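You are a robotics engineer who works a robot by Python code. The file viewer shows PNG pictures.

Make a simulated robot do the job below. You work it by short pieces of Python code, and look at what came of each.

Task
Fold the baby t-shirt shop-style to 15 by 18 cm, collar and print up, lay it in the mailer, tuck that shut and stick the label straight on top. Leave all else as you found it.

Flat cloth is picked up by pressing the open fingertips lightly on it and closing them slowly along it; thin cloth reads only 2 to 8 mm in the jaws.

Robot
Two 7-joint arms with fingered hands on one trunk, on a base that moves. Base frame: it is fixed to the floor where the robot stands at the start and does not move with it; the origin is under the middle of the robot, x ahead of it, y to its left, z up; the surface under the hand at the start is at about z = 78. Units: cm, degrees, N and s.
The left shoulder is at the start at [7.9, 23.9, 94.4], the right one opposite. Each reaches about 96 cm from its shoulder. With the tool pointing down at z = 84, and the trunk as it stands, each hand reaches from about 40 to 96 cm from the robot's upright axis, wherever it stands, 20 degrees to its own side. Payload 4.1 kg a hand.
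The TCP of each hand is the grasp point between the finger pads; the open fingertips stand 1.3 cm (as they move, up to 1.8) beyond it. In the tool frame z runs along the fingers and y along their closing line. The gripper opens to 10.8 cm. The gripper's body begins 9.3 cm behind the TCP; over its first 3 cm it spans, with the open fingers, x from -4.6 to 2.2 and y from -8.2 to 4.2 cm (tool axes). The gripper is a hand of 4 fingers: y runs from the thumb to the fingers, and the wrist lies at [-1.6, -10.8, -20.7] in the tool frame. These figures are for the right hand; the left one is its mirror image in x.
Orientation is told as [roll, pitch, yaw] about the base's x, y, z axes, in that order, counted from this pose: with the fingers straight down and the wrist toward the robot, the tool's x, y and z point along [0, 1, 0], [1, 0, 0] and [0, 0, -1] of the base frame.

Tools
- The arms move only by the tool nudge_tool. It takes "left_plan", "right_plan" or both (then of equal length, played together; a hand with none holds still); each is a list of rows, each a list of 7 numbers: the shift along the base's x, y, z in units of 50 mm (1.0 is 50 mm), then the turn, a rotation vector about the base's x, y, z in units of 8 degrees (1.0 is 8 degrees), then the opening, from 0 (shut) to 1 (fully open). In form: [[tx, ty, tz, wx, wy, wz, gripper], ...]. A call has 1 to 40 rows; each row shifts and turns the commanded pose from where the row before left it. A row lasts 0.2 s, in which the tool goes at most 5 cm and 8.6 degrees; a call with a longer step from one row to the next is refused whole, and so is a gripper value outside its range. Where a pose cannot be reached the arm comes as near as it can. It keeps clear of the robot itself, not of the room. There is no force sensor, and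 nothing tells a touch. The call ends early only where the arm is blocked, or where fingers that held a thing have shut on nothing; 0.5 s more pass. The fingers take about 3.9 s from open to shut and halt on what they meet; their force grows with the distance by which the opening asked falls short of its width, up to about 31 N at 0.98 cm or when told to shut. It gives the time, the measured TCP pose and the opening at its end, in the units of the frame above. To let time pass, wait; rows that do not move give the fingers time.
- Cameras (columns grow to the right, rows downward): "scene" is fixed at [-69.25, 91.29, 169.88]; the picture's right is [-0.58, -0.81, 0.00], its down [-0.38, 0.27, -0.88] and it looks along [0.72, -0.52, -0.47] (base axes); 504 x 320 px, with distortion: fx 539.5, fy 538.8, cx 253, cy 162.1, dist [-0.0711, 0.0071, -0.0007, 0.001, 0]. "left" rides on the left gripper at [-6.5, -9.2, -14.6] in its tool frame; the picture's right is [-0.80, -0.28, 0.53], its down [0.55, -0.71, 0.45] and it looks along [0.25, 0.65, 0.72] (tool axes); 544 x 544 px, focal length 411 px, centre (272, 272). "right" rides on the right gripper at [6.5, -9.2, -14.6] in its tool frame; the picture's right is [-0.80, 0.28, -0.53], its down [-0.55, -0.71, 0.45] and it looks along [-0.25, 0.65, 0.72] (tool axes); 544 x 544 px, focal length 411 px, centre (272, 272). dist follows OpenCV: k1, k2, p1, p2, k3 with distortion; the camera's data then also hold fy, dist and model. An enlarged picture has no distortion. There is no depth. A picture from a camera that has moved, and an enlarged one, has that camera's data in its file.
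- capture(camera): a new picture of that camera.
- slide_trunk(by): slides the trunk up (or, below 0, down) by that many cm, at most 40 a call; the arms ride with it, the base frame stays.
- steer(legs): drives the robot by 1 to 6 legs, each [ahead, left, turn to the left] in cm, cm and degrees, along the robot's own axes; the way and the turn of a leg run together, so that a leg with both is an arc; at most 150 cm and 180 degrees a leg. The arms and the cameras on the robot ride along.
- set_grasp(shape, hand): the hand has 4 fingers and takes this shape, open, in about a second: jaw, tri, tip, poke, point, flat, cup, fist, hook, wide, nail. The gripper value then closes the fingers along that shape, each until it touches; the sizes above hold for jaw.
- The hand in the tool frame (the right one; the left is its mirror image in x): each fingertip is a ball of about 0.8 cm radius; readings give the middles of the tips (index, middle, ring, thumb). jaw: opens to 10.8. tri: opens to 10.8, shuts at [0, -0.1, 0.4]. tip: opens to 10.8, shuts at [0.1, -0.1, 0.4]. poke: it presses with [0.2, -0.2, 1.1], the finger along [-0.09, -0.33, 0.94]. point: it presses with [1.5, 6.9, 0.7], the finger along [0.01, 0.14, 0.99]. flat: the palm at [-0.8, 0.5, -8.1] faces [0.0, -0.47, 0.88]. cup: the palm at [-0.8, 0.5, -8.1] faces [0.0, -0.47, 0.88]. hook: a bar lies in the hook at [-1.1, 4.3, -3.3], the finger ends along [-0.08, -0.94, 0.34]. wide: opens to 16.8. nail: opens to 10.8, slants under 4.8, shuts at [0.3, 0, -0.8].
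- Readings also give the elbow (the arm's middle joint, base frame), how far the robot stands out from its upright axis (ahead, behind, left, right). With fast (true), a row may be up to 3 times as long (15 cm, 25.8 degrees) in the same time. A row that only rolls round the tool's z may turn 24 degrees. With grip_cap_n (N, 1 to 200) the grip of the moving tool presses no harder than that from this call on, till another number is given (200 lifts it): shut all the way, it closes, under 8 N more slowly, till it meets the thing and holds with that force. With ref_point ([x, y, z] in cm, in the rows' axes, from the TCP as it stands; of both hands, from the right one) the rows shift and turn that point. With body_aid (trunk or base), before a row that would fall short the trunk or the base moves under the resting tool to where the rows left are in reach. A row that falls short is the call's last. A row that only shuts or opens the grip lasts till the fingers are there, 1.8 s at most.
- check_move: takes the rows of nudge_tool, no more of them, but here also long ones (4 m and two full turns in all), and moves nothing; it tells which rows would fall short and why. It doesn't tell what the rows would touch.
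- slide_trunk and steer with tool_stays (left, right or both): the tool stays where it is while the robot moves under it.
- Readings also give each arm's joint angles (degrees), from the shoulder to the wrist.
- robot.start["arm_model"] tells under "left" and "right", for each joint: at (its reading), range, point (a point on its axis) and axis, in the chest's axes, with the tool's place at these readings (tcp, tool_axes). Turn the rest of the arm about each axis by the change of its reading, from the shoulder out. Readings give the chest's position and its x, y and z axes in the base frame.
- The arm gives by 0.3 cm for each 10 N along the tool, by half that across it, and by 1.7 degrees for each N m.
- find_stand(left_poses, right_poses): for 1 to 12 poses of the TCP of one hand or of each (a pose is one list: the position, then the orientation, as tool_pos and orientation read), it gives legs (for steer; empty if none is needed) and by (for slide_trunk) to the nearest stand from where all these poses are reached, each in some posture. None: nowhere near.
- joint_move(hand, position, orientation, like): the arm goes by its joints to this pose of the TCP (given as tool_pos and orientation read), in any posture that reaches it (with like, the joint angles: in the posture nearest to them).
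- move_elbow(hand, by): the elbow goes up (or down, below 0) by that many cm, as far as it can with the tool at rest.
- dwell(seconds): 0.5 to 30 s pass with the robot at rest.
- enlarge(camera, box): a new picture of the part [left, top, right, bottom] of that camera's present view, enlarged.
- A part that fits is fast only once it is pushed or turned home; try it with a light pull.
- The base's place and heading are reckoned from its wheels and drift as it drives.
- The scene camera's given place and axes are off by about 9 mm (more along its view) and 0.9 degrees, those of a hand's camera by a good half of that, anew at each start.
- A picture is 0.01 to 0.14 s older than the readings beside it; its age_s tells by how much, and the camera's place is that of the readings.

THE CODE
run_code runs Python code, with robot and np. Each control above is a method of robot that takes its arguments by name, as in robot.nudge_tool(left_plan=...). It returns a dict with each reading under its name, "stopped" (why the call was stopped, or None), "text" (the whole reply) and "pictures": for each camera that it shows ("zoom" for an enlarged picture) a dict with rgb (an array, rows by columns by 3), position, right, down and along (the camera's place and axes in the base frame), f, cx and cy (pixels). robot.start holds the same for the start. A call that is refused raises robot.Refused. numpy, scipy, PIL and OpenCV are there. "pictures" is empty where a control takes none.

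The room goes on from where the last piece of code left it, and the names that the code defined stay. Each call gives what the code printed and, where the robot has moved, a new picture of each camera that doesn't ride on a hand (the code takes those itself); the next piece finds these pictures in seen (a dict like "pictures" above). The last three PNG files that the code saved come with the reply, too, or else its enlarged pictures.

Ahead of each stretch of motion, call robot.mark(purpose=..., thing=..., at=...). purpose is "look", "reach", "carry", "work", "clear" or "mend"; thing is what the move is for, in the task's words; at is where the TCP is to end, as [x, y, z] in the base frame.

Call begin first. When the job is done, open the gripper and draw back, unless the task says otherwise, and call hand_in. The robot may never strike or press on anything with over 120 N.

Request:
begin()

```text
The code runs in /workdir/runs/start0.
time_s: 0.0
left_tool_pos: [49.5, 45.85, 96.33]
left_orientation: [0.0, 0.1, 0.1]
left_grip_width: 10.76
left_shape: jaw
left_fingertips: [[-0.85, 6.17, 0.32], [0.97, 6.14, 0.39], [2.74, 6.25, 0.01], [0.73, -6.16, 0.17]]
left_joint angles: [24.2, 87.0, 17.7, 125.6, 87.3, -96.7, 40.9]
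left_elbow: [15.7, 61.5, 95.6]
right_tool_pos: [56.12, -2.83, 90.59]
right_orientation: [-0.1, 0.1, 0.0]
right_grip_width: 10.8
right_shape: jaw
right_fingertips: [[0.89, 5.98, 0.45], [-1.01, 6.2, 0.41], [-2.81, 6.24, 0.0], [-0.71, -6.12, 0.19]]
right_joint angles: [97.5, 47.3, -60.8, 106.1, -107.5, 95.5, -102.8]
right_elbow: [43.2, -37.51, 107.3]
trunk travel left (down, up): [-44.9, 49.1]
robot x, y, heading: [0.16, -0.11, 0.2]
stands out: [64.0, 29.0, 69.0, 44.0]
chest position: [0.33, 0.15, 94.23]
chest axes: [[1.0, 0.0, -0.0035], [0.0, 1.0, -0.0015], [0.0035, 0.0015, 1.0]]
at 0 s; pictures: scene
```

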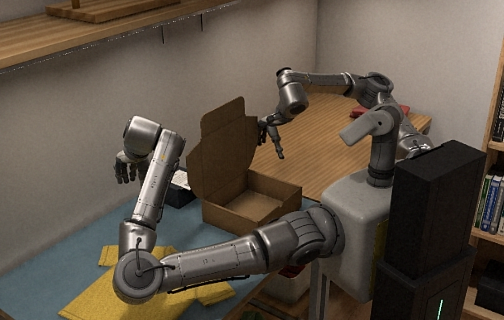

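```python
from PIL import Image
import json
print({k:v for k,v in robot.start.items() if k not in('pictures','text')})
def save(p,name,scale=1):
    im=Image.fromarray(np.asarray(p['rgb']).astype(np.uint8))
    if scale!=1: im=im.resize((int(im.width*scale),int(im.height*scale)),Image.LANCZOS)
    im.save(name)
L0=robot.capture(camera='left')['pictures']['left']
R0=robot.capture(camera='right')['pictures']['right']
S0=robot.start['pictures']['scene']
for p in (L0,R0,S0): print({k:v for k,v in p.items() if k!='rgb'})
save(L0,'l.png',1.5);save(R0,'r.png',1.5);save(S0,'s.png',2.5)
```

```text
{'stopped': None, 'time_s': 0.0, 'left_tool_pos': [49.5, 45.85, 96.33], 'left_orientation': [0.0, 0.1, 0.1], 'left_grip_width': 10.76, 'left_shape': 'jaw', 'left_fingertips': [[-0.85, 6.17, 0.32], [0.97, 6.14, 0.39], [2.74, 6.25, 0.01], [0.73, -6.16, 0.17]], 'left_joint angles': [24.2, 87.0, 17.7, 125.6, 87.3, -96.7, 40.9], 'left_elbow': [15.7, 61.5, 95.6], 'right_tool_pos': [56.12, -2.83, 90.59], 'right_orientation': [-0.1, 0.1, 0.0], 'right_grip_width': 10.8, 'right_shape': 'jaw', 'right_fingertips': [[0.89, 5.98, 0.45], [-1.01, 6.2, 0.41], [-2.81, 6.24, 0.0], [-0.71, -6.12, 0.19]], 'right_joint angles': [97.5, 47.3, -60.8, 106.1, -107.5, 95.5, -102.8], 'right_elbow': [43.2, -37.51, 107.3], 'trunk travel left (down, up)': [-44.9, 49.1], 'robot x, y, heading': [0.16, -0.11, 0.2], 'stands out': [64.0, 29.0, 69.0, 44.0], 'chest position': [0.33, 0.15, 94.23], 'chest axes': [[1.0, 0.0, -0.0035], [0.0, 1.0, -0.0015], [0.0035, 0.0015, 1.0]], 'arm_model': {'left': {'at': [24.17, 86.97, 17.72, 125.6, 87.27, -96.65, 40.92], 'range': [[-66.0, 170.0], [-23.0, 147.0], [-147.0, 147.0], [2.0, 144.0], [-164.0, 164.0], [-115.0, 115.0], [-172.0, 172.0]], 'point': [[6.67, 16.42, 0.08], [7.56, 23.72,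 0.28], [9.19, 35.09, 0.02], [15.35, 61.32, 1.5], [22.66, 56.81, 8.41], [37.88, 47.11, 23.26], [41.22, 47.12, 18.88]], 'axis': [[0.001, -0.9549, -0.297], [0.911, -0.1216, 0.3941], [-0.1416, -0.9897, 0.0219], [0.6463, -0.1092, -0.7552], [-0.5273, 0.6515, -0.5454], [-0.5202, -0.7551, -0.3991], [-0.6063, -0.0027, 0.7953]], 'slides': [False, False, False, False, False, False, False], 'tcp': [48.82, 45.55, 2.62], 'tool_axes': [[-0.0011, 1.0, 0.0026], [1.0, 0.001, 0.0056], [0.0056, 0.0026, -1.0]]}, 'right': {'at': [97.45, 47.3, -60.8, 106.11, -107.49, 95.54, -102.84], 'range': [[-66.0, 170.0], [-23.0, 147.0], [-147.0, 147.0], [2.0, 144.0], [-164.0, 164.0], [-115.0, 115.0], [-172.0, 172.0]], 'point': [[6.67, -16.71, 0.03], [8.82, -23.35, 2.37], [18.66, -28.48, 5.33], [42.79, -37.67, 13.17], [46.95, -28.0, 16.46], [44.54, -4.77, 17.39], [47.88, -4.76, 13.01]], 'axis': [[-0.001, -0.9558, 0.294], [0.133, -0.2916, -0.9473], [0.8569, -0.4465, 0.2577], [-0.3591, -0.1582, 0.9198], [0.1176, 0.97, 0.2128], [-0.7751, 0.2236, -0.5909], [0.6065, 0.0014, -0.7951]], 'slides': [False, False, False, False, False, False, False], 'tcp': [55.49, -3.11, -3.24], 'tool_axes': [[0.0002, 1.0, 0.0019], [1.0, -0.0002, 0.0059], [0.0059, 0.0019, -1.0]]}}}
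{'position': array([ 40.35,  39.32, 110.91]), 'right': array([-0.2825, -0.799 , -0.5308]), 'down': array([-0.7074,  0.5473, -0.4473]), 'along': array([ 0.6479,  0.2492, -0.7198]), 'f': 410.8, 'cx': 272.0, 'cy': 272.0, 'age_s': 0.088}
{'position': array([ 46.91,   3.73, 105.16]), 'right': array([ 0.2842, -0.7966,  0.5335]), 'down': array([-0.7059, -0.5504, -0.4458]), 'along': array([ 0.6488, -0.25  , -0.7188]), 'f': 410.8, 'cx': 272.0, 'cy': 272.0, 'age_s': 0.091}
{'position': array([-69.25,  91.29, 169.88]), 'right': array([-0.5841, -0.8117,  0.    ]), 'down': array([-0.3784,  0.2723, -0.8847]), 'along': array([ 0.718 , -0.5168, -0.4662]), 'f': 539.5, 'cx': 253.0, 'cy': 162.1, 'fy': 538.8, 'dist': array([-0.0711,  0.0071, -0.0007,  0.001 ,  0.    ]), 'model': 'radial', 'age_s': 0.08}
at 0 s; pictures: l.png, r.png, s.png
```

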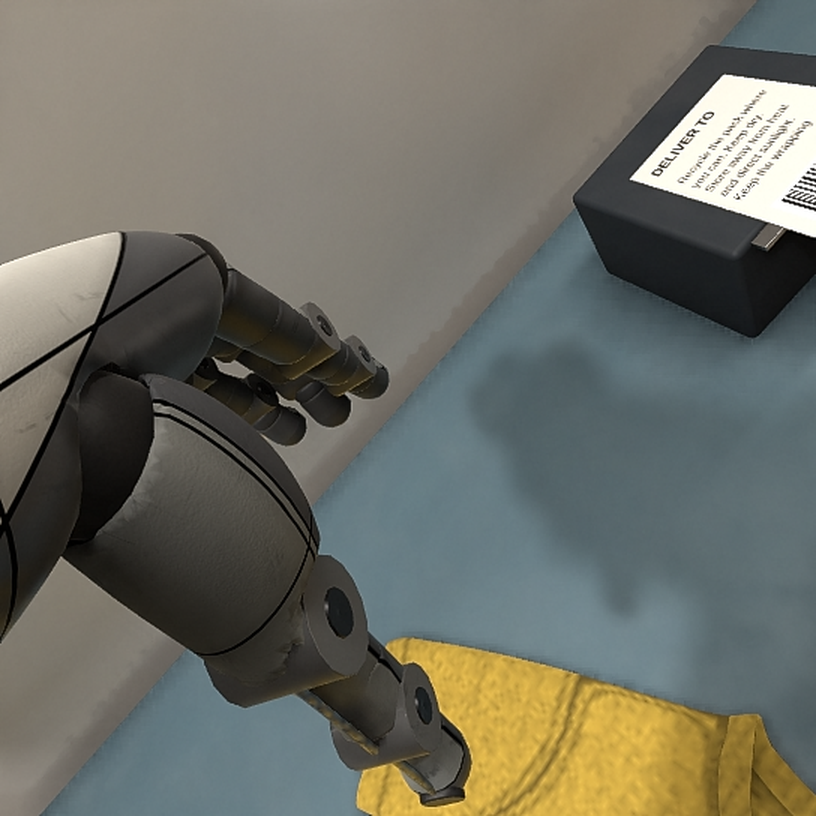

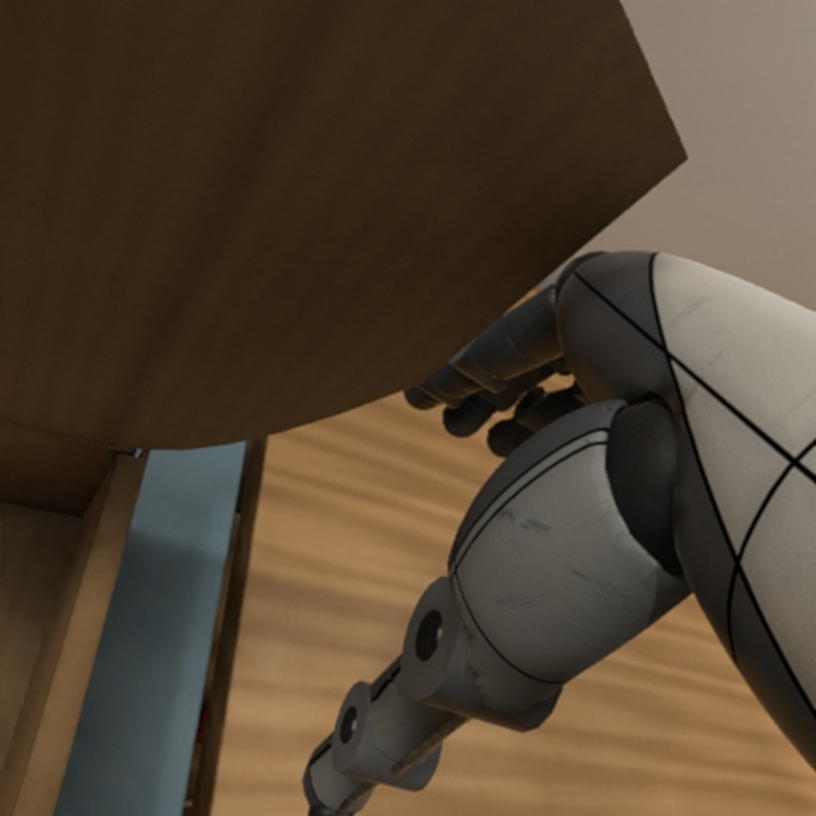

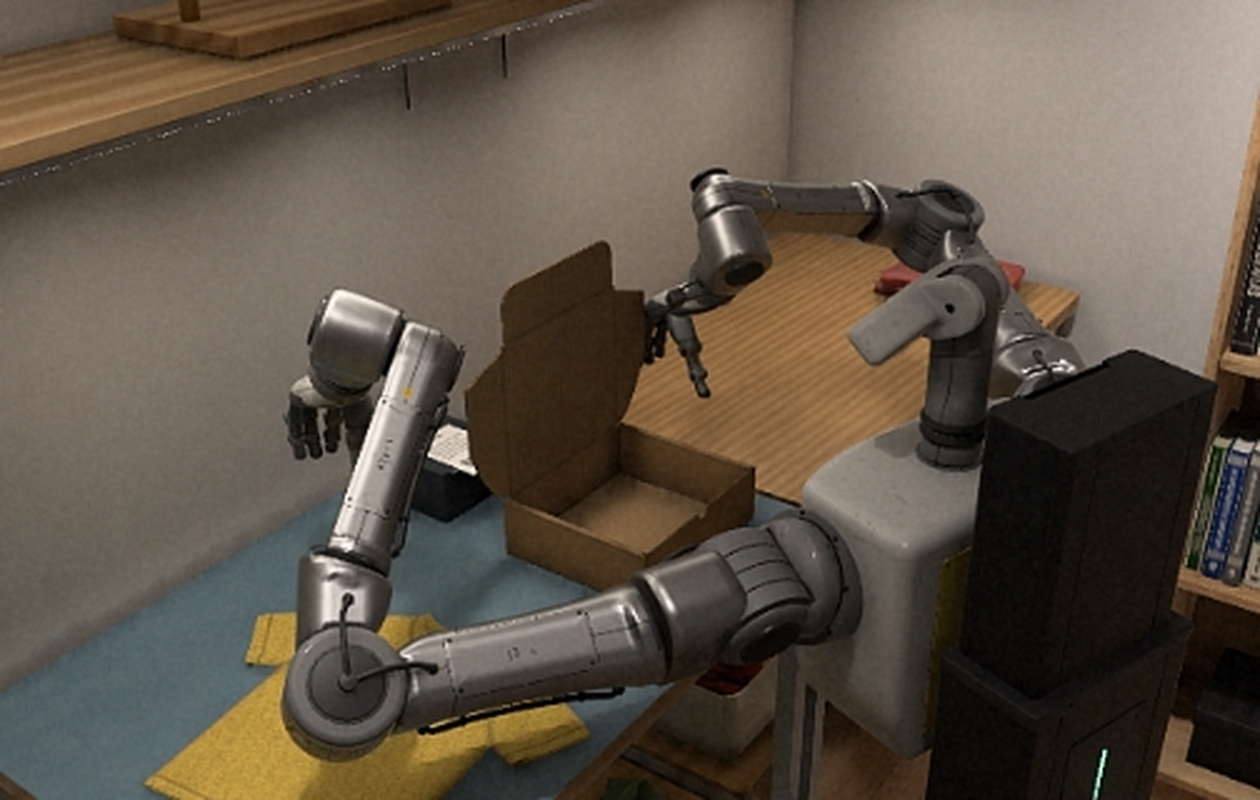

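```python
Z1=robot.enlarge(camera='scene',box=[165,85,325,245])['pictures']['zoom']
Z2=robot.enlarge(camera='scene',box=[40,210,250,320])['pictures']['zoom']
Z3=robot.enlarge(camera='scene',box=[145,150,225,230])['pictures']['zoom']
for p in (Z1,Z2,Z3): print({k:v for k,v in p.items() if k!='rgb'},p['rgb'].shape)
save(Z1,'z1.png',2);save(Z2,'z2.png',2);save(Z3,'z3.png',1.5)
```

```text
{'position': array([-69.25,  91.29, 169.88]), 'right': array([-0.5841, -0.8117,  0.    ]), 'down': array([-0.3784,  0.2723, -0.8847]), 'along': array([ 0.718 , -0.5168, -0.4662]), 'f': 1070.0, 'cx': 267.9, 'cy': 153.6, 'age_s': 0.08} (319, 504, 3)
{'position': array([-69.25,  91.29, 169.88]), 'right': array([-0.5841, -0.8117,  0.    ]), 'down': array([-0.3784,  0.2723, -0.8847]), 'along': array([ 0.718 , -0.5168, -0.4662]), 'f': 1269.4, 'cx': 510.9, 'cy': -72.3, 'age_s': 0.08} (319, 504, 3)
{'position': array([-69.25,  91.29, 169.88]), 'right': array([-0.5841, -0.8117,  0.    ]), 'down': array([-0.3784,  0.2723, -0.8847]), 'along': array([ 0.718 , -0.5168, -0.4662]), 'f': 2138.8, 'cx': 522.6, 'cy': 48.0, 'age_s': 0.08} (319, 504, 3)
at 0 s; pictures: z1.png, z2.png, z3.png
```

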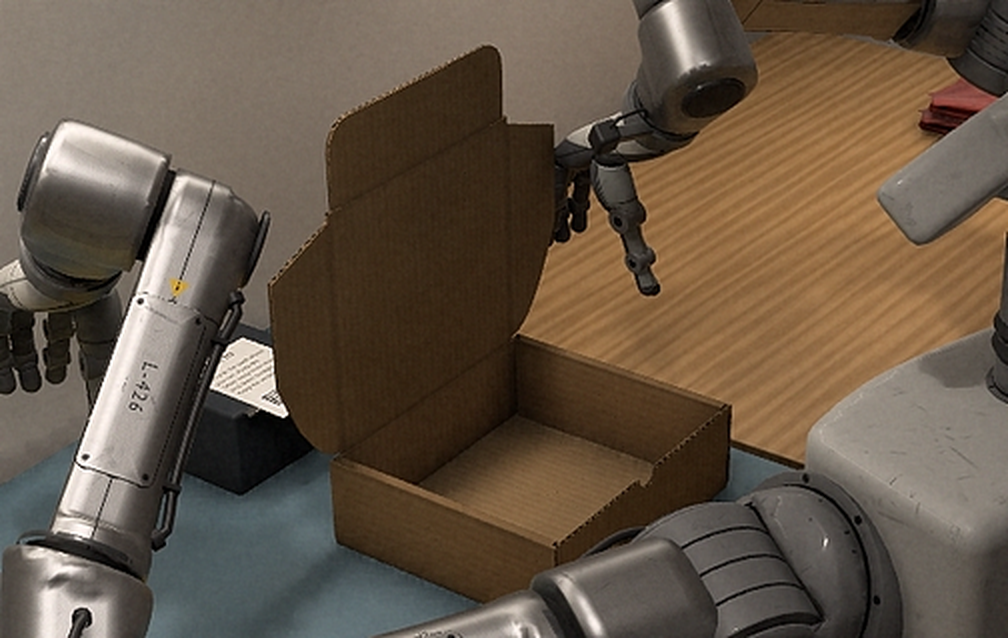

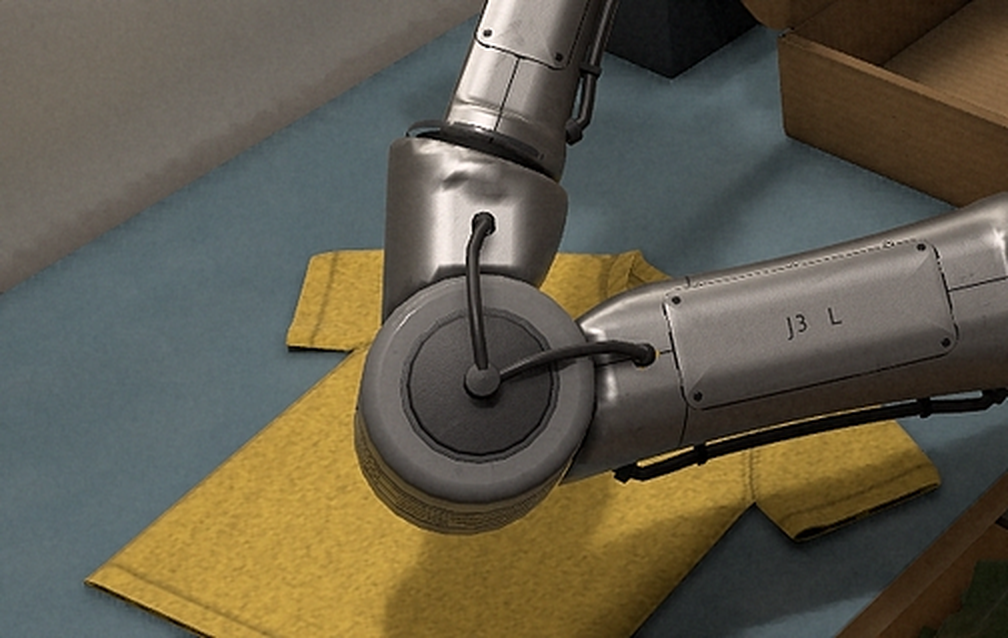

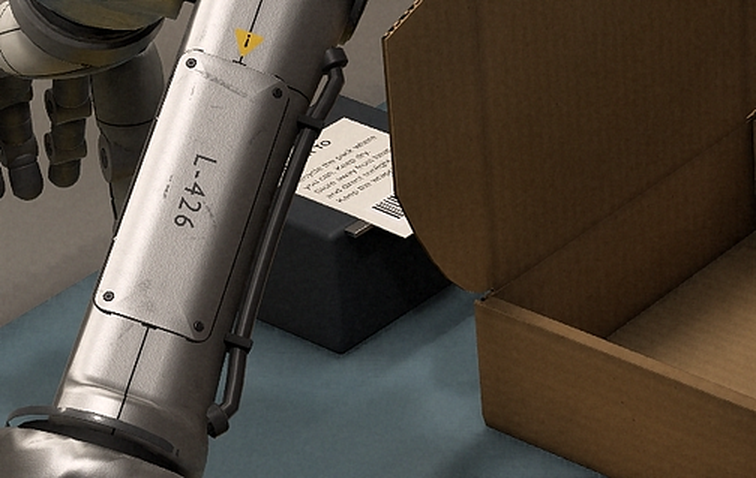

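```python
import cv2
from scipy.spatial.transform import Rotation as Rot
np.set_printoptions(precision=2,suppress=True,linewidth=160)
def ray(p,u,v):
    if 'dist' in p and p.get('dist') is not None:
        K=np.array([[p['f'],0,p['cx']],[0,p.get('fy',p['f']),p['cy']],[0,0,1]])
        x,y=cv2.undistortPoints(np.array([[[u,v]]],float),K,np.array(p['dist']))[0,0]
    else: x=(u-p['cx'])/p['f'];y=(v-p['cy'])/p['f']
    d=np.array(p['along'])+x*np.array(p['right'])+y*np.array(p['down'])
    return np.array(p['position'],float),d/np.linalg.norm(d)
def bp(p,u,v,z=78.0,s=1):
    o,d=ray(p,(u+.5)/s-.5,(v+.5)/s-.5); return o+d*(z-o[2])/d[2]
def proj(p,P):
    P=np.atleast_2d(np.array(P,float))-p['position']
    x=P@p['right']/(P@p['along']); y=P@p['down']/(P@p['along'])
    if 'dist' in p and p.get('dist') is not None:
        k1,k2,p1,p2,k3=p['dist']; r2=x*x+y*y; k=1+k1*r2+k2*r2*r2+k3*r2**3
        x,y=x*k+2*p1*x*y+p2*(r2+2*x*x), y*k+p1*(r2+2*y*y)+2*p2*x*y
    return np.stack([x*p['f']+p['cx'],y*p.get('fy',p['f'])+p['cy']],1)
def tri(*obs):
    A=np.zeros((3,3));b=np.zeros(3);rs=[]
    for (p,u,v,s) in obs:
        o,d=ray(p,(u+.5)/s-.5,(v+.5)/s-.5);M=np.eye(3)-np.outer(d,d);A+=M;b+=M@o;rs.append((o,M))
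    X=np.linalg.solve(A,b);return X,[round(float(np.linalg.norm(M@(X-o))),2) for o,M in rs]
def ortho(p,x0,x1,y0,y1,z=78.0,ppc=12,name=None,grid=5):
    # picture: up=+x, left=+y
    W=int((y1-y0)*ppc);H=int((x1-x0)*ppc)
    yy=y1-(np.arange(W)+.5)/ppc; xx=x1-(np.arange(H)+.5)/ppc
    Y,X=np.meshgrid(yy,xx);P=np.stack([X.ravel(),Y.ravel(),np.full(X.size,z)],1)
    uv=proj(p,P).astype(np.float32)
    bad=((P-p['position'])@p['along'])<=0; uv[bad]=-10
    im=cv2.remap(np.asarray(p['rgb']).astype(np.uint8),uv[:,0].reshape(H,W),uv[:,1].reshape(H,W),cv2.INTER_CUBIC)
    if grid:
        ov=im.copy()
        for gx in np.arange(np.ceil(x0/grid)*grid,x1,grid):
            r=int((x1-gx)*ppc);cv2.line(ov,(0,r),(W,r),(255,255,255),1);cv2.putText(im,'%g'%gx,(2,r-2),0,0.45,(255,80,80),1);cv2.putText(ov,'%g'%gx,(2,r-2),0,0.45,(255,80,80),1)
        for gy in np.arange(np.ceil(y0/grid)*grid,y1,grid):
            c=int((y1-gy)*ppc);cv2.line(ov,(c,0),(c,H),(255,255,255),1);cv2.putText(im,'%g'%gy,(c+2,12),0,0.45,(255,80,80),1);cv2.putText(ov,'%g'%gy,(c+2,12),0,0.45,(255,80,80),1)
        im=cv2.addWeighted(im,.75,ov,.25,0)
    if name: Image.fromarray(im).save(name)
    return im
print('far sleeve',bp(Z2,311,255,s=2),bp(Z2,287,347,s=2),bp(Z2,352,351,s=2))
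print('hem far',bp(Z2,84,581,s=2))
print('near sleeve',bp(Z2,940,482,s=2),bp(Z2,797,540,s=2),bp(Z2,754,503,s=2))
print('collar',bp(Z2,636,250,s=2), 'L:',bp(L0,755,714,s=1.5),bp(L0,400,638,s=1.5))
print(tri((Z2,636,250,2),(L0,757,714,1.5)))
print(tri((Z2,311,255,2),(L0,392,640,1.5)))
print('disp corner',tri((Z3,341,353,1.5),(L0,752,337,1.5)))
print('box',bp(Z1,338,544,s=2),bp(Z1,726,487,s=2),bp(Z1,518,414,78.3,s=2))
for z in (84,85,86): print(z,[bp(Z1,u,v,z,s=2) for u,v in((333,458),(518,335),(731,405),(555,546))])
ortho(S0,10,90,-20,90,name='o.png',ppc=9)
ortho(L0,35,95,5,75,name='o2.png',ppc=10)
```

```text
far sleeve [55.55 53.86 78.  ] [48.09 58.27 78.  ] [45.6  55.42 78.  ]
hem far [36.3  73.52 78.  ]
near sleeve [17.16 34.46 78.  ] [17.84 42.86 78.  ] [21.51 43.26 78.  ]
collar [44.64 37.85 78.  ] L: [44.01 41.21 78.  ] [54.87 56.68 78.  ]
(array([43.15, 39.94, 79.83]), [1.26, 1.26])
(array([53.2 , 55.16, 80.54]), [0.8, 0.8])
disp corner (array([57.84, 29.73, 80.19]), [1.5, 1.5])
box [49.75 24.24 78.  ] [38.65 -4.95 78.  ] [57.17  2.19 78.3 ]
84 [array([52.16, 22.93, 84.  ]), array([59.92,  0.21, 84.  ]), array([40.58, -6.77, 84.  ]), array([32.76, 16.23, 84.  ])]
85 [array([50.75, 23.72, 85.  ]), array([58.41,  1.27, 85.  ]), array([39.3 , -5.63, 85.  ]), array([31.57, 17.1 , 85.  ])]
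86 [array([49.33, 24.52, 86.  ]), array([56.91,  2.33, 86.  ]), array([38.02, -4.49, 86.  ]), array([30.38, 17.98, 86.  ])]
at 0 s; pictures: o.png, o2.png
```

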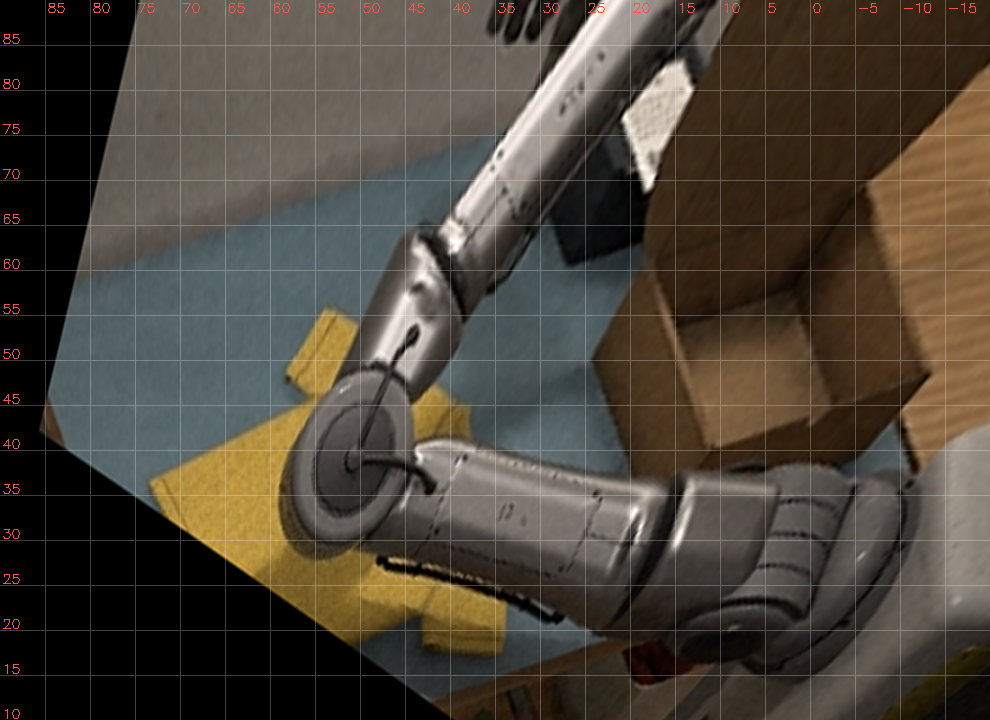

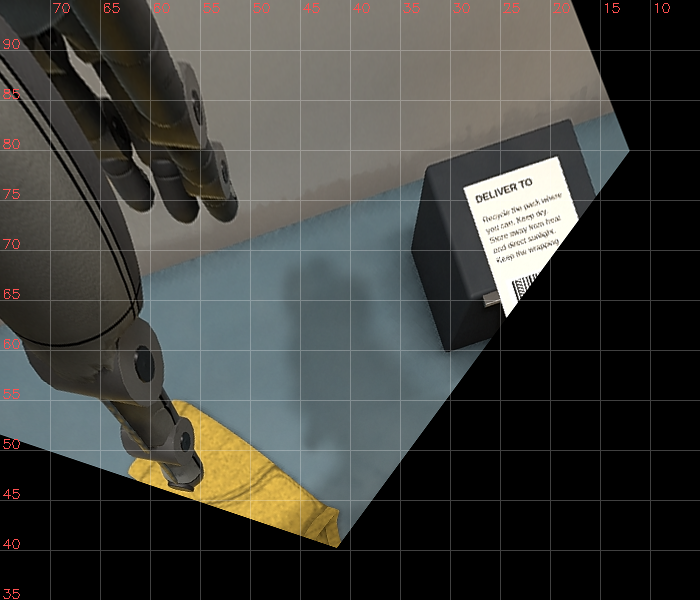

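```python
def Rtool(o):
    return Rot.from_euler('xyz',o,degrees=True).as_matrix()@np.array([[0,1,0],[1,0,0],[0,0,-1.]]).T
def tips(r,h):
    R=Rtool(r[h+'_orientation']);return np.array(r[h+'_tool_pos'])+np.array(r[h+'_fingertips'])@R.T
st=robot.start
print(tips(st,'right'),tips(st,'left'))
print('proj thumb R in Z1',proj(Z1,tips(st,'right'))*2)
print('proj L in Z1',proj(Z1,tips(st,'left'))*2)
print('proj L in L0',proj(L0,tips(st,'left'))*1.5)
print('proj R in R0',proj(R0,tips(st,'right'))*1.5)
print('wing',tri((Z1,553,126,2),(R0,688,157,1.5)))
print('hinge corner R',tri((Z1,518,335,2),(R0,140,452,1.5)))
print('inner floor corner',tri((Z1,518,414,2),(R0,82,516,1.5)))
w1=bp(L0,755,5,s=1.5);w2=bp(L0,45,812,s=1.5);print('wall',w1,w2,np.degrees(np.arctan2(*(w1-w2)[[0,1]]*[1,-1])))
w1=bp(S0,0,690,s=2.5);w2=bp(S0,340,492,s=2.5);print('wall',w1,w2)
n=np.array([w2[1]-w1[1],w1[0]-w2[0],0]);n/=np.linalg.norm(n);n*=np.sign(n[0]);print(n,n@w1)
def onplane(p,u,v,s,n,d0):
    o,d=ray(p,u/s,v/s);return o+d*(d0-n@o)/(n@d)
for uv in ((408,108),(406,65),(505,77),(503,35),(0,60),(110,35)): print(uv,onplane(S0,*uv,2.5,n,n@w1))
for z in (130,135,140,145):print(z,[n@bp(S0,u,v,z,2.5) for u,v in((0,178),(400,52))])
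Z4=robot.enlarge(camera='scene',box=[200,230,400,320])['pictures']['zoom'];save(Z4,'z4.png',2)
Z5=robot.enlarge(camera='scene',box=[0,0,260,130])['pictures']['zoom'];save(Z5,'z5.png',2)
```

```text
[[62.1  -1.94 90.13]
 [62.32 -3.84 90.17]
 [62.36 -5.64 90.58]
 [50.   -3.54 90.41]] [[55.67 45.01 96.  ]
 [55.64 46.83 95.93]
 [55.75 48.6  96.31]
 [43.34 46.57 96.17]]
proj thumb R in Z1 [[523.35 253.21]
 [540.16 245.99]
 [557.07 235.98]
 [627.05 299.21]]
proj L in Z1 [[ 24.1  386.56]
 [ -0.35 395.35]
 [-26.04 397.51]
 [ 79.94 468.57]]
proj L in L0 [[381.19 378.59]
 [343.32 407.92]
 [299.49 427.46]
 [458.97 770.64]]
proj R in R0 [[430.73 382.89]
 [473.62 407.23]
 [518.02 428.21]
 [356.8  766.67]]
wing (array([ 56.16,  -0.12, 103.34]), [0.89, 0.89])
hinge corner R (array([54.82,  4.4 , 87.83]), [0.54, 0.54])
inner floor corner (array([54.75,  4.86, 80.7 ]), [0.84, 0.84])
wall [83.51 13.99 78.  ] [56.85 90.04 78.  ] 19.32043647296738
wall [58.98 81.65 78.  ] [75.05 34.71 78.  ]
[ 0.95  0.32 -0.  ] 82.24029642521901
(408, 108) [ 80.88  17.66 124.84]
(406, 65) [ 80.95  17.47 130.18]
(505, 77) [ 86.93  -0.   124.87]
(503, 35) [ 86.91   0.05 130.51]
(0, 60) [ 63.94  67.14 141.38]
(110, 35) [ 67.83  55.79 141.39]
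130 [np.float64(84.63775133749664), np.float64(88.6899641036775)]
135 [np.float64(69.51832008356828), np.float64(73.06248210173246)]
140 [np.float64(54.398888829639915), np.float64(57.435000099787466)]
145 [np.float64(39.279457575711554), np.float64(41.80751809784244)]
at 0 s; pictures: z4.png, z5.png
```

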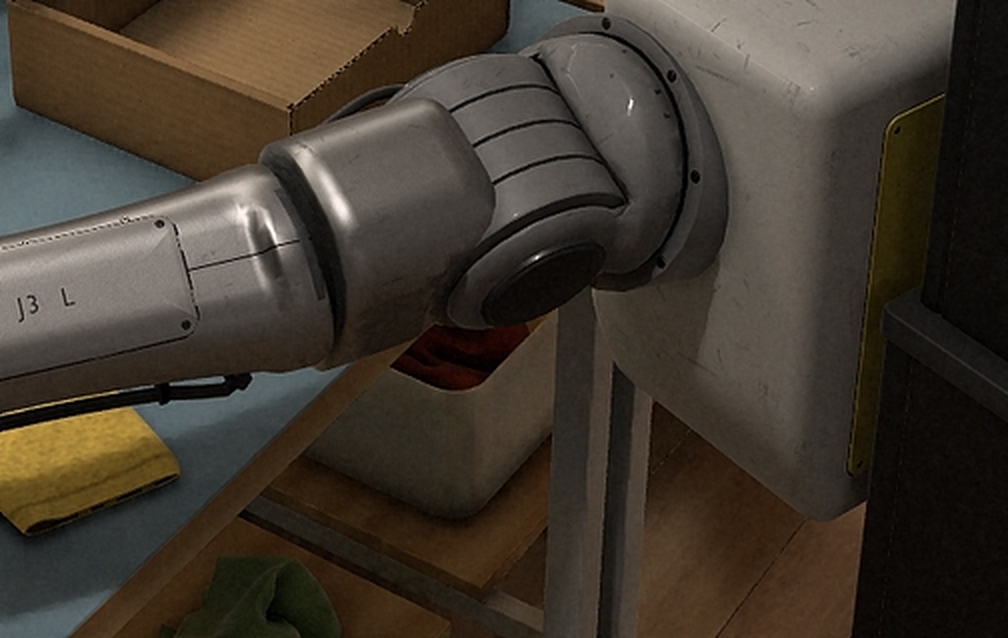

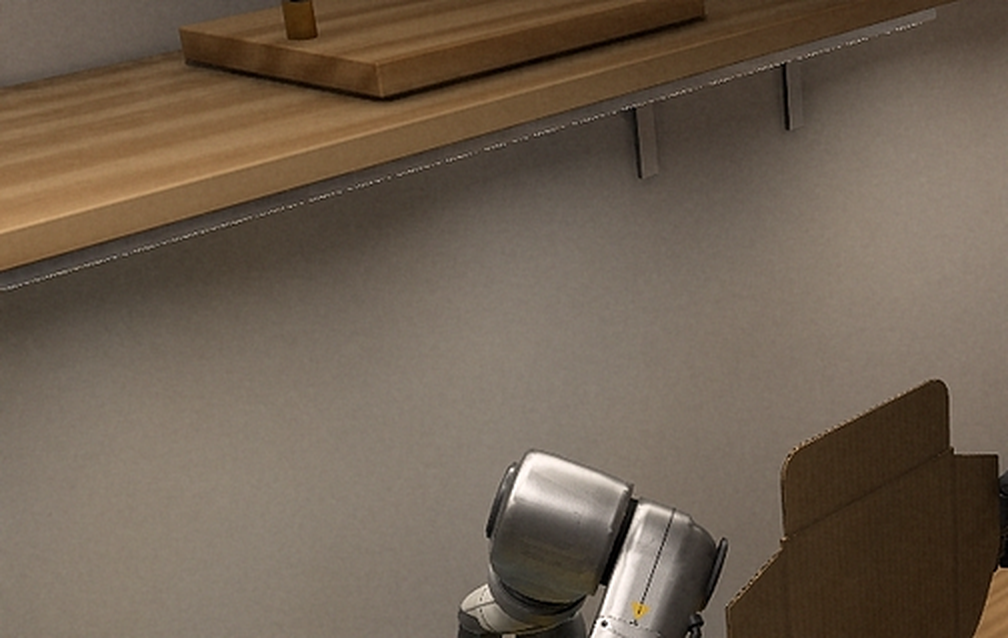

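```python
from scipy.optimize import least_squares
AM=robot.start['arm_model']
def fk(h,q):
    m=AM[h];R=np.eye(3);t=np.zeros(3);pts=[]
    for i in range(7):
        a=np.array(m['axis'][i]);a=a/np.linalg.norm(a);p=np.array(m['point'][i])
        pts.append(R@p+t)
        Ri=Rot.from_rotvec(a*np.radians(q[i]-m['at'][i])).as_matrix()
        t=R@(p-Ri@p)+t;R=R@Ri
    return R@np.array(m['tcp'])+t,R@np.array(m['tool_axes']).T,np.array(pts)
def ik(h,p,R,q0,wm=0.3):
    rg=np.array(AM[h]['range']);mid=rg.mean(1);hw=(rg[:,1]-rg[:,0])/2
    def f(q):
        pp,RR,_=fk(h,q)
        return np.r_[pp-p,Rot.from_matrix(RR@R.T).as_rotvec()*30,wm*((q-mid)/hw)**4]
    s=least_squares(f,np.clip(q0,rg[:,0]+1,rg[:,1]-1),bounds=(rg[:,0],rg[:,1]))
    q=s.x;return q,np.linalg.norm(s.fun[:6]),np.min(np.minimum(q-rg[:,0],rg[:,1]-q))
qL=np.array(st['left_joint angles']);qR=np.array(st['right_joint angles'])
for dz in (0,15,25,35):
    print('trunk',dz)
    for h,q0,P,o in (('left',qL,(73,17,79),(0,0,0)),('left',qL,(46,17,79),(0,0,0)),('right',qR,(80,-9,79),(0,0,0)),('right',qR,(42,-9,79),(0,0,0)),('right',qR,(46,-20,108),(0,20,0)),('right',qR,(66,-16,79),(0,0,60)),('right',qR,(66,16,79),(0,0,60)),('left',qL,(54,-16,79),(0,0,-40)),('left',qL,(54,16,79),(0,0,-40))):
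        q,e,m=ik(h,np.array(P)-[0,0,94.23+dz],Rtool(o),q0)
        print(' ',h,P,o,q.round(0),round(e,2),round(m),fk(h,q)[2][3]+[0,0,94.2+dz])
```

```text
trunk 0
  left (73, 17, 79) (0, 0, 0) [ 85.  57. -82. 105.  60. -67.  75.] 0.0 39 [ 40.16  44.91 100.94]
  left (46, 17, 79) (0, 0, 0) [  51.   49.  -37.  144.   55. -115.   80.] 5.19 0 [36.21 46.88 82.61]
  right (80, -9, 79) (0, 0, 0) [  97.   39.  -90.   60.  -98.   57. -133.] 0.0 39 [ 45.15 -33.03 104.43]
  right (42, -9, 79) (0, 0, 0) [ 116.   53.  -97.  138. -109.   75.  -67.] 0.01 6 [ 37.98 -38.2  116.89]
  right (46, -20, 108) (0, 20, 0) [ 132.   75.  -94.   96.  -62.   95. -133.] 0.0 20 [ 25.25 -48.06 121.35]
  right (66, -16, 79) (0, 0, 60) [  93.   65.  -90.  101.  -90.   40. -172.] 8.78 0 [ 36.68 -48.24 105.52]
  right (66, 16, 79) (0, 0, 60) [  93.   25.  -77.   70.  -90.   51. -172.] 2.56 0 [ 47.04 -24.78 100.17]
  left (54, -16, 79) (0, 0, -40) [ 96.  29. -83. 115.  58. -65.  76.] 0.0 29 [ 46.64  26.39 102.46]
  left (54, 16, 79) (0, 0, -40) [ 57.  67. -46. 137.  68. -71.  41.] 0.01 7 [31.61 53.94 91.55]
trunk 15
  left (73, 17, 79) (0, 0, 0) [ 66.  50. -76.  99.  41. -65.  76.] 0.0 45 [ 40.01  44.39 103.34]
  left (46, 17, 79) (0, 0, 0) [  17.   29.  -38.  144.    7. -112.   53.] 0.01 0 [21.02 39.68 77.23]
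  right (80, -9, 79) (0, 0, 0) [  87.   34.  -95.   57. -106.   47. -126.] 0.0 46 [ 46.38 -31.56 111.73]
  right (42, -9, 79) (0, 0, 0) [ 100.   39. -107.  137. -134.   79.  -51.] 0.01 7 [ 44.99 -32.63 120.59]
  right (46, -20, 108) (0, 20, 0) [ 115.   78.  -89.  114.  -74.   82. -123.] 0.0 30 [ 27.73 -51.16 130.27]
  right (66, -16, 79) (0, 0, 60) [  98.   55. -122.   95.  -90.   10. -172.] 6.87 0 [ 40.71 -42.73 120.67]
  right (66, 16, 79) (0, 0, 60) [  88.   21.  -92.   66.  -90.   35. -172.] 2.31 0 [ 47.22 -23.04 109.78]
  left (54, -16, 79) (0, 0, -40) [ 75.  22. -85. 109.  38. -67.  73.] 0.0 35 [ 46.    26.28 101.86]
  left (54, 16, 79) (0, 0, -40) [ 60.  69. -82. 132.  40. -47.  54.] 0.0 12 [ 31.59  53.99 106.78]
trunk 25
  left (73, 17, 79) (0, 0, 0) [ 53.  42. -70.  90.  30. -61.  71.] 0.0 54 [ 37.95  42.19 104.18]
  left (46, 17, 79) (0, 0, 0) [ -1.   8. -28. 131. -11. -93.  26.] 0.0 13 [ 8.63 27.94 81.16]
  right (80, -9, 79) (0, 0, 0) [  80.   27.  -98.   48. -109.   39. -125.] 0.0 46 [ 46.42 -29.02 115.4 ]
  right (42, -9, 79) (0, 0, 0) [  88.   33. -113.  129. -147.   81.  -48.] 0.01 15 [ 46.47 -31.15 121.22]
  right (46, -20, 108) (0, 20, 0) [ 103.   77.  -88.  120.  -85.   75. -116.] 0.0 24 [ 30.2  -51.93 135.78]
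  right (66, -16, 79) (0, 0, 60) [ 100.   34. -142.   77. -145.  -19. -103.] 0.01 5 [ 45.79 -31.14 128.5 ]
  right (66, 16, 79) (0, 0, 60) [  83.   15. -101.   59.  -90.   25. -172.] 2.8 0 [ 46.67 -20.65 115.14]
  left (54, -16, 79) (0, 0, -40) [ 60.  17. -83. 100.  26. -65.  65.] 0.0 40 [ 41.79  25.86 101.22]
  left (54, 16, 79) (0, 0, -40) [ 41.  59. -71. 123.  32. -49.  44.] 0.0 21 [ 28.77  52.61 105.4 ]
trunk 35
  left (73, 17, 79) (0, 0, 0) [ 42.  31. -61.  75.  20. -55.  63.] 0.0 54 [ 34.63  37.59 105.79]
  left (46, 17, 79) (0, 0, 0) [ -2.  23. -40. 119. -10. -75.  46.] 0.0 25 [ 7.56 36.79 93.16]
  right (80, -9, 79) (0, 0, 0) [  71.   17.  -96.   30. -107.   31. -135.] 0.0 28 [ 44.74 -24.6  117.31]
  right (42, -9, 79) (0, 0, 0) [  79.   26. -119.  118. -157.   78.  -45.] 0.01 7 [ 46.02 -29.28 123.29]
  right (46, -20, 108) (0, 20, 0) [  90.   73.  -88.  123.  -98.   70. -109.] 0.0 21 [ 32.97 -51.9  140.42]
  right (66, -16, 79) (0, 0, 60) [  87.   29. -139.   64. -144.  -19. -108.] 0.01 8 [ 46.54 -30.5  129.01]
  right (66, 16, 79) (0, 0, 60) [  77.    8. -108.   50.  -90.   16. -172.] 4.02 0 [ 45.03 -17.78 119.5 ]
  left (54, -16, 79) (0, 0, -40) [ 47.  11. -82.  86.  17. -57.  58.] 0.0 34 [ 36.5   24.3  103.92]
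  left (54, 16, 79) (0, 0, -40) [ 25.  47. -60. 110.  28. -47.  29.] 0.0 34 [ 23.69  48.68 105.12]
at 0 s; pictures: none, as the robot has not moved
```

```python
last=dict(robot.start)
cmd={}
def sync(r,hands=('left','right')):
    for h in hands:
        cmd[h]=dict(p=np.array(r[h+'_tool_pos'],float),R=Rtool(r[h+'_orientation']),g=cmd.get(h,{}).get('g',1.0))
sync(last)
def show(r):
    global last
    last=r
    print('t',r.get('time_s'),'stopped',r['stopped'],'base',r.get('robot x, y, heading'))
    for h in('left','right'):
        print(' ',h,r[h+'_tool_pos'],r[h+'_orientation'],'w',r[h+'_grip_width'],'q',r[h+'_joint angles'],'elb',r[h+'_elbow'])
def rows_from(h,poses):
    # poses: list of (p,R,g), one per row
    p0,R0_=cmd[h]['p'],cmd[h]['R'];out=[]
    for p,R,g in poses:
        w=Rot.from_matrix(R@R0_.T).as_rotvec(degrees=True)
        out.append([*map(float,(np.array(p)-p0)/5),*map(float,w/8),float(np.clip(g,0,1))]);p0=np.array(p,float);R0_=R
    return out
def ease(t,k=0.6): return (1-k)*t+k*(t*t*(3-2*t))
def seg(a,b,n,k=0.6):
    # a,b=(p,R,g)
    w=Rot.from_matrix(b[1]@a[1].T).as_rotvec();o=[]
    for i in range(1,n+1):
        t=ease(i/n,k);o.append((np.array(a[0])*(1-t)+np.array(b[0])*t,Rot.from_rotvec(w*t).as_matrix()@a[1],a[2]*(1-t)+b[2]*t))
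    return o
def cur(h): return (cmd[h]['p'].copy(),cmd[h]['R'].copy(),cmd[h]['g'])
def spline(h,wps,n,k=0.6,start=None):
    # smooth path through waypoints (p,R,g)
    from scipy.interpolate import PchipInterpolator,CubicSpline
    from scipy.spatial.transform import Slerp
    W=[start or cur(h)]+list(wps)
    d=[max(np.linalg.norm(np.array(b[0])-a[0]),0.6*np.degrees(Rot.from_matrix(b[1]@a[1].T).magnitude()),.05) for a,b in zip(W,W[1:])]
    s=np.r_[0,np.cumsum(d)];s/=s[-1]
    P=PchipInterpolator(s,np.array([np.r_[w[0],w[2]] for w in W]));Sl=Slerp(s,Rot.from_matrix([w[1] for w in W]))
    o=[]
    for i in range(1,n+1):
        t=min(1,ease(i/n,k));v=P(t);o.append((v[:3],Sl(t).as_matrix(),v[3]))
    return o
def play(left=None,right=None,check=False,**kw):
    args={}
    n=max(len(left or []),len(right or []))
    pl={}
    for h,x in(('left',left),('right',right)):
        if x: x=list(x)+[x[-1]]*(n-len(x));pl[h]=x;args[h+'_plan']=rows_from(h,x)
    if check:
        r=robot.check_move(**args);print(r['text'][:900]);return r
    r=robot.nudge_tool(**args,**kw)
    for h,x in pl.items(): cmd[h]=dict(p=np.array(x[-1][0],float),R=x[-1][1],g=float(np.clip(x[-1][2],0,1)))
    show(r)
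    if r['stopped']: print(r['text'][:900]);sync(r,list(pl))
    return r
pr=spline('right',[((44,-15,93),Rtool((0,0,0)),1)],7)
play(right=pr,check=True)
```

```text
every row is in reach
right fingertips at the last pose, as now bent (base frame): [[50.0, -14.2, 92.7], [50.1, -16.1, 92.7], [50.1, -17.9, 93.1], [37.8, -15.8, 92.9]]
at 0 s; pictures: scene
```

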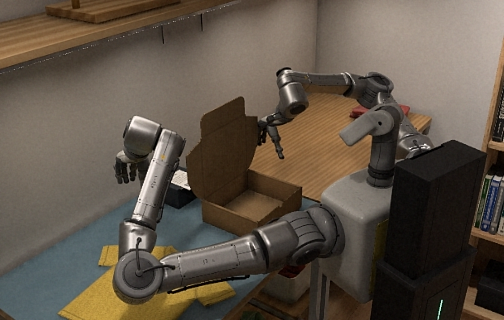

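```python
robot.mark(purpose='reach',thing='baby t-shirt',at=[25,34,93])
play(right=pr)
R1=robot.capture(camera='right')['pictures']['right'];save(R1,'r.png',1.5)
S1=robot.enlarge(camera='scene',box=[165,85,325,245])['pictures']['zoom'];save(S1,'z1.png',2)
r1=last
```

```text
t 2.5 stopped None base [0.16, -0.11, 0.2]
  left [49.51, 45.85, 96.37] [-0.1, 0.1, 0.1] w 10.76 q [24.2, 87.0, 17.6, 125.4, 87.3, -96.6, 40.8] elb [15.7, 61.5, 95.6]
  right [43.91, -15.03, 93.08] [0.0, -0.1, 0.0] w 10.8 q [95.2, 69.7, -50.8, 130.1, -93.4, 98.3, -98.9] elb [34.1, -49.6, 109.1]
at 2 s; pictures: scene, r.png, z1.png
```

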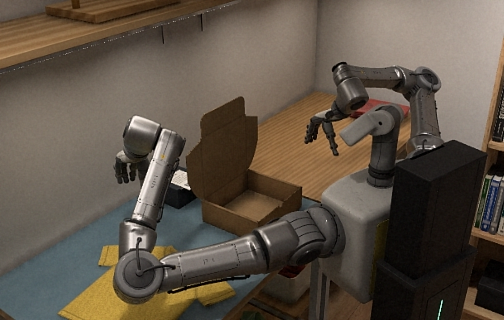

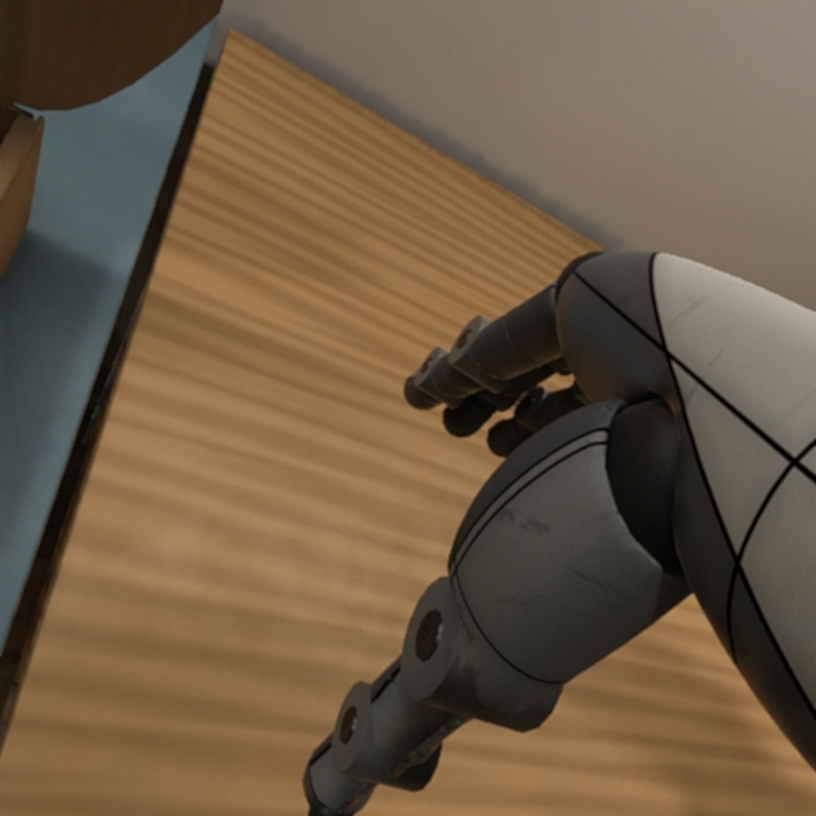

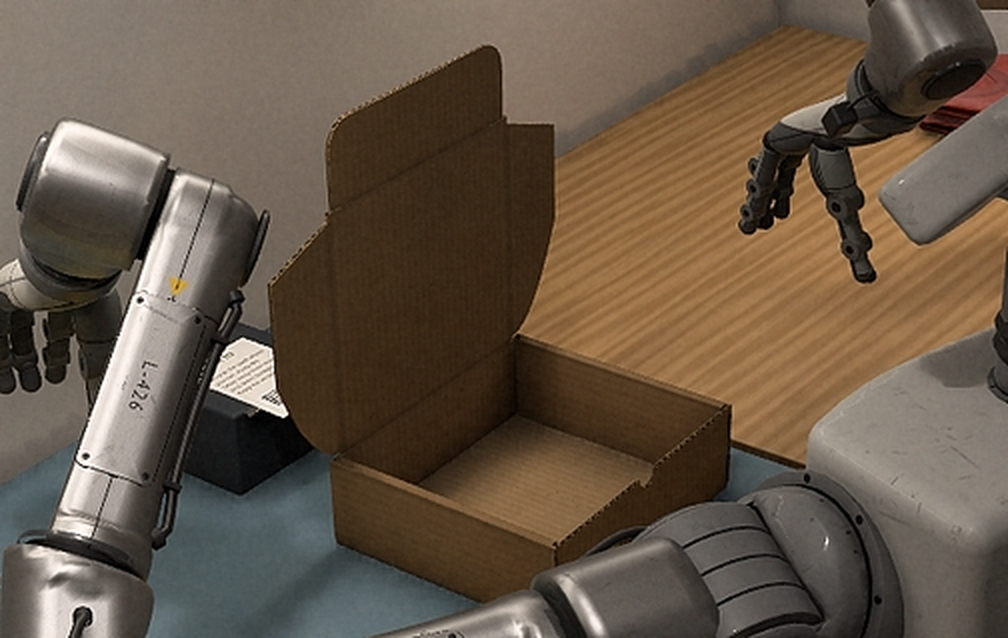

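```python
r=robot.steer(legs=[[-17.1,35.8,22.8]]);show(r);sync(r)
print(r['chest position'],r['stands out'])
L2=robot.capture(camera='left')['pictures']['left'];R2=robot.capture(camera='right')['pictures']['right']
save(L2,'l.png',1.5);save(R2,'r.png',1.5);r2=r
```

```text
t 5.3 stopped None base [-24.23, 31.46, 23.8]
  left [2.81, 93.61, 96.37] [-0.1, 0.1, 23.9] w 10.76 q [24.2, 87.0, 17.7, 125.4, 87.3, -96.6, 40.8] elb [-34.4, 94.2, 95.6]
  right [22.28, 35.6, 93.1] [0.0, -0.1, 23.8] w 10.8 q [95.2, 69.8, -50.8, 130.2, -93.4, 98.3, -98.9] elb [27.3, 0.0, 109.1]
[-23.74, 31.85, 94.23] [58.0, 29.0, 69.0, 57.0]
at 5 s; pictures: scene, l.png, r.png
```

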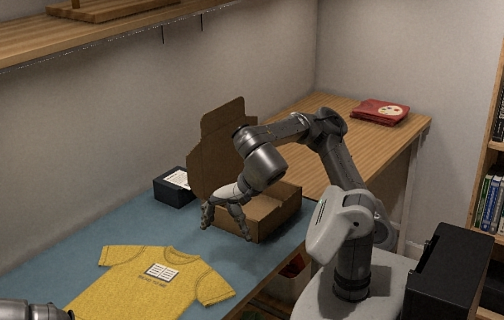

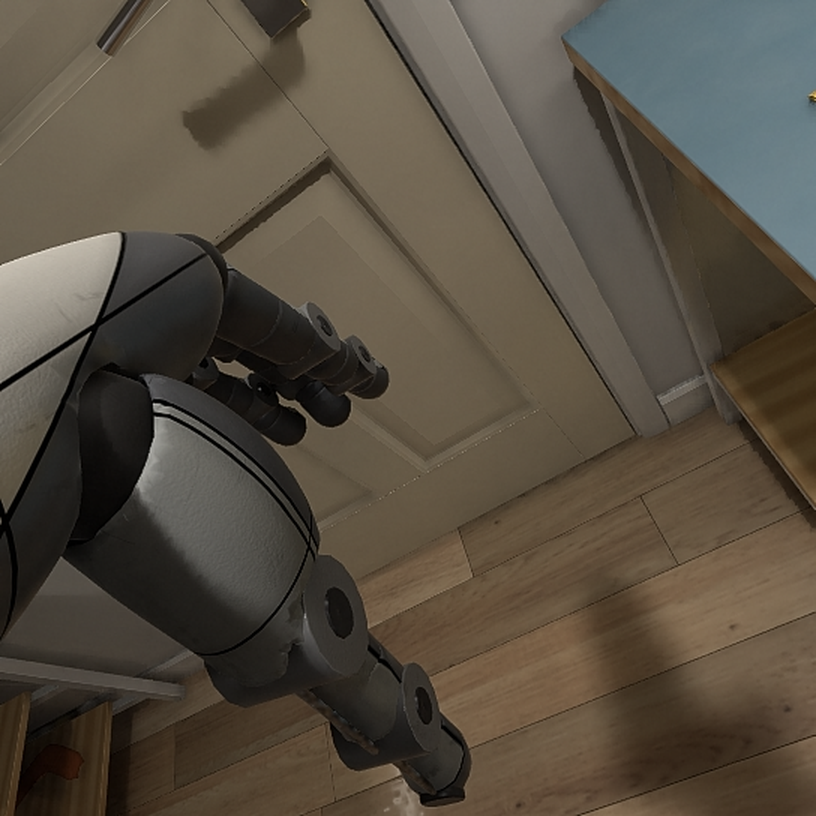

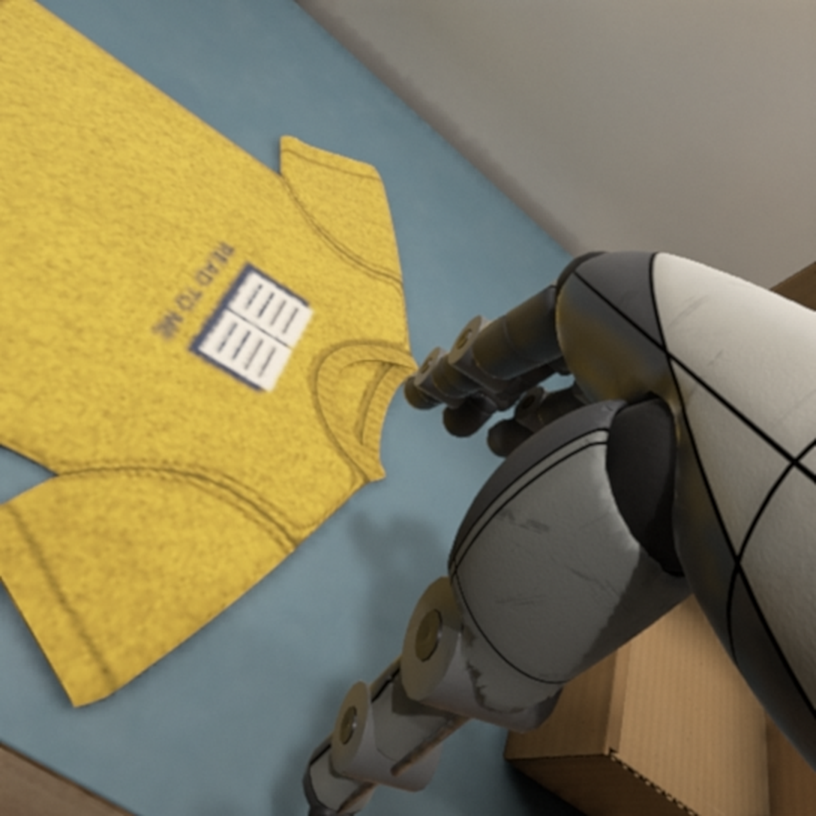

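```python
S2=seen['scene']
Z2b=robot.enlarge(camera='scene',box=[40,210,250,320])['pictures']['zoom'];save(Z2b,'z2.png',2)
ortho(R2,5,65,20,85,z=78.4,name='o.png',ppc=14)
Z6=robot.enlarge(camera='scene',box=[140,150,220,215])['pictures']['zoom'];save(Z6,'z3.png',2)
```

```text
at 5 s; pictures: z2.png, o.png, z3.png
```

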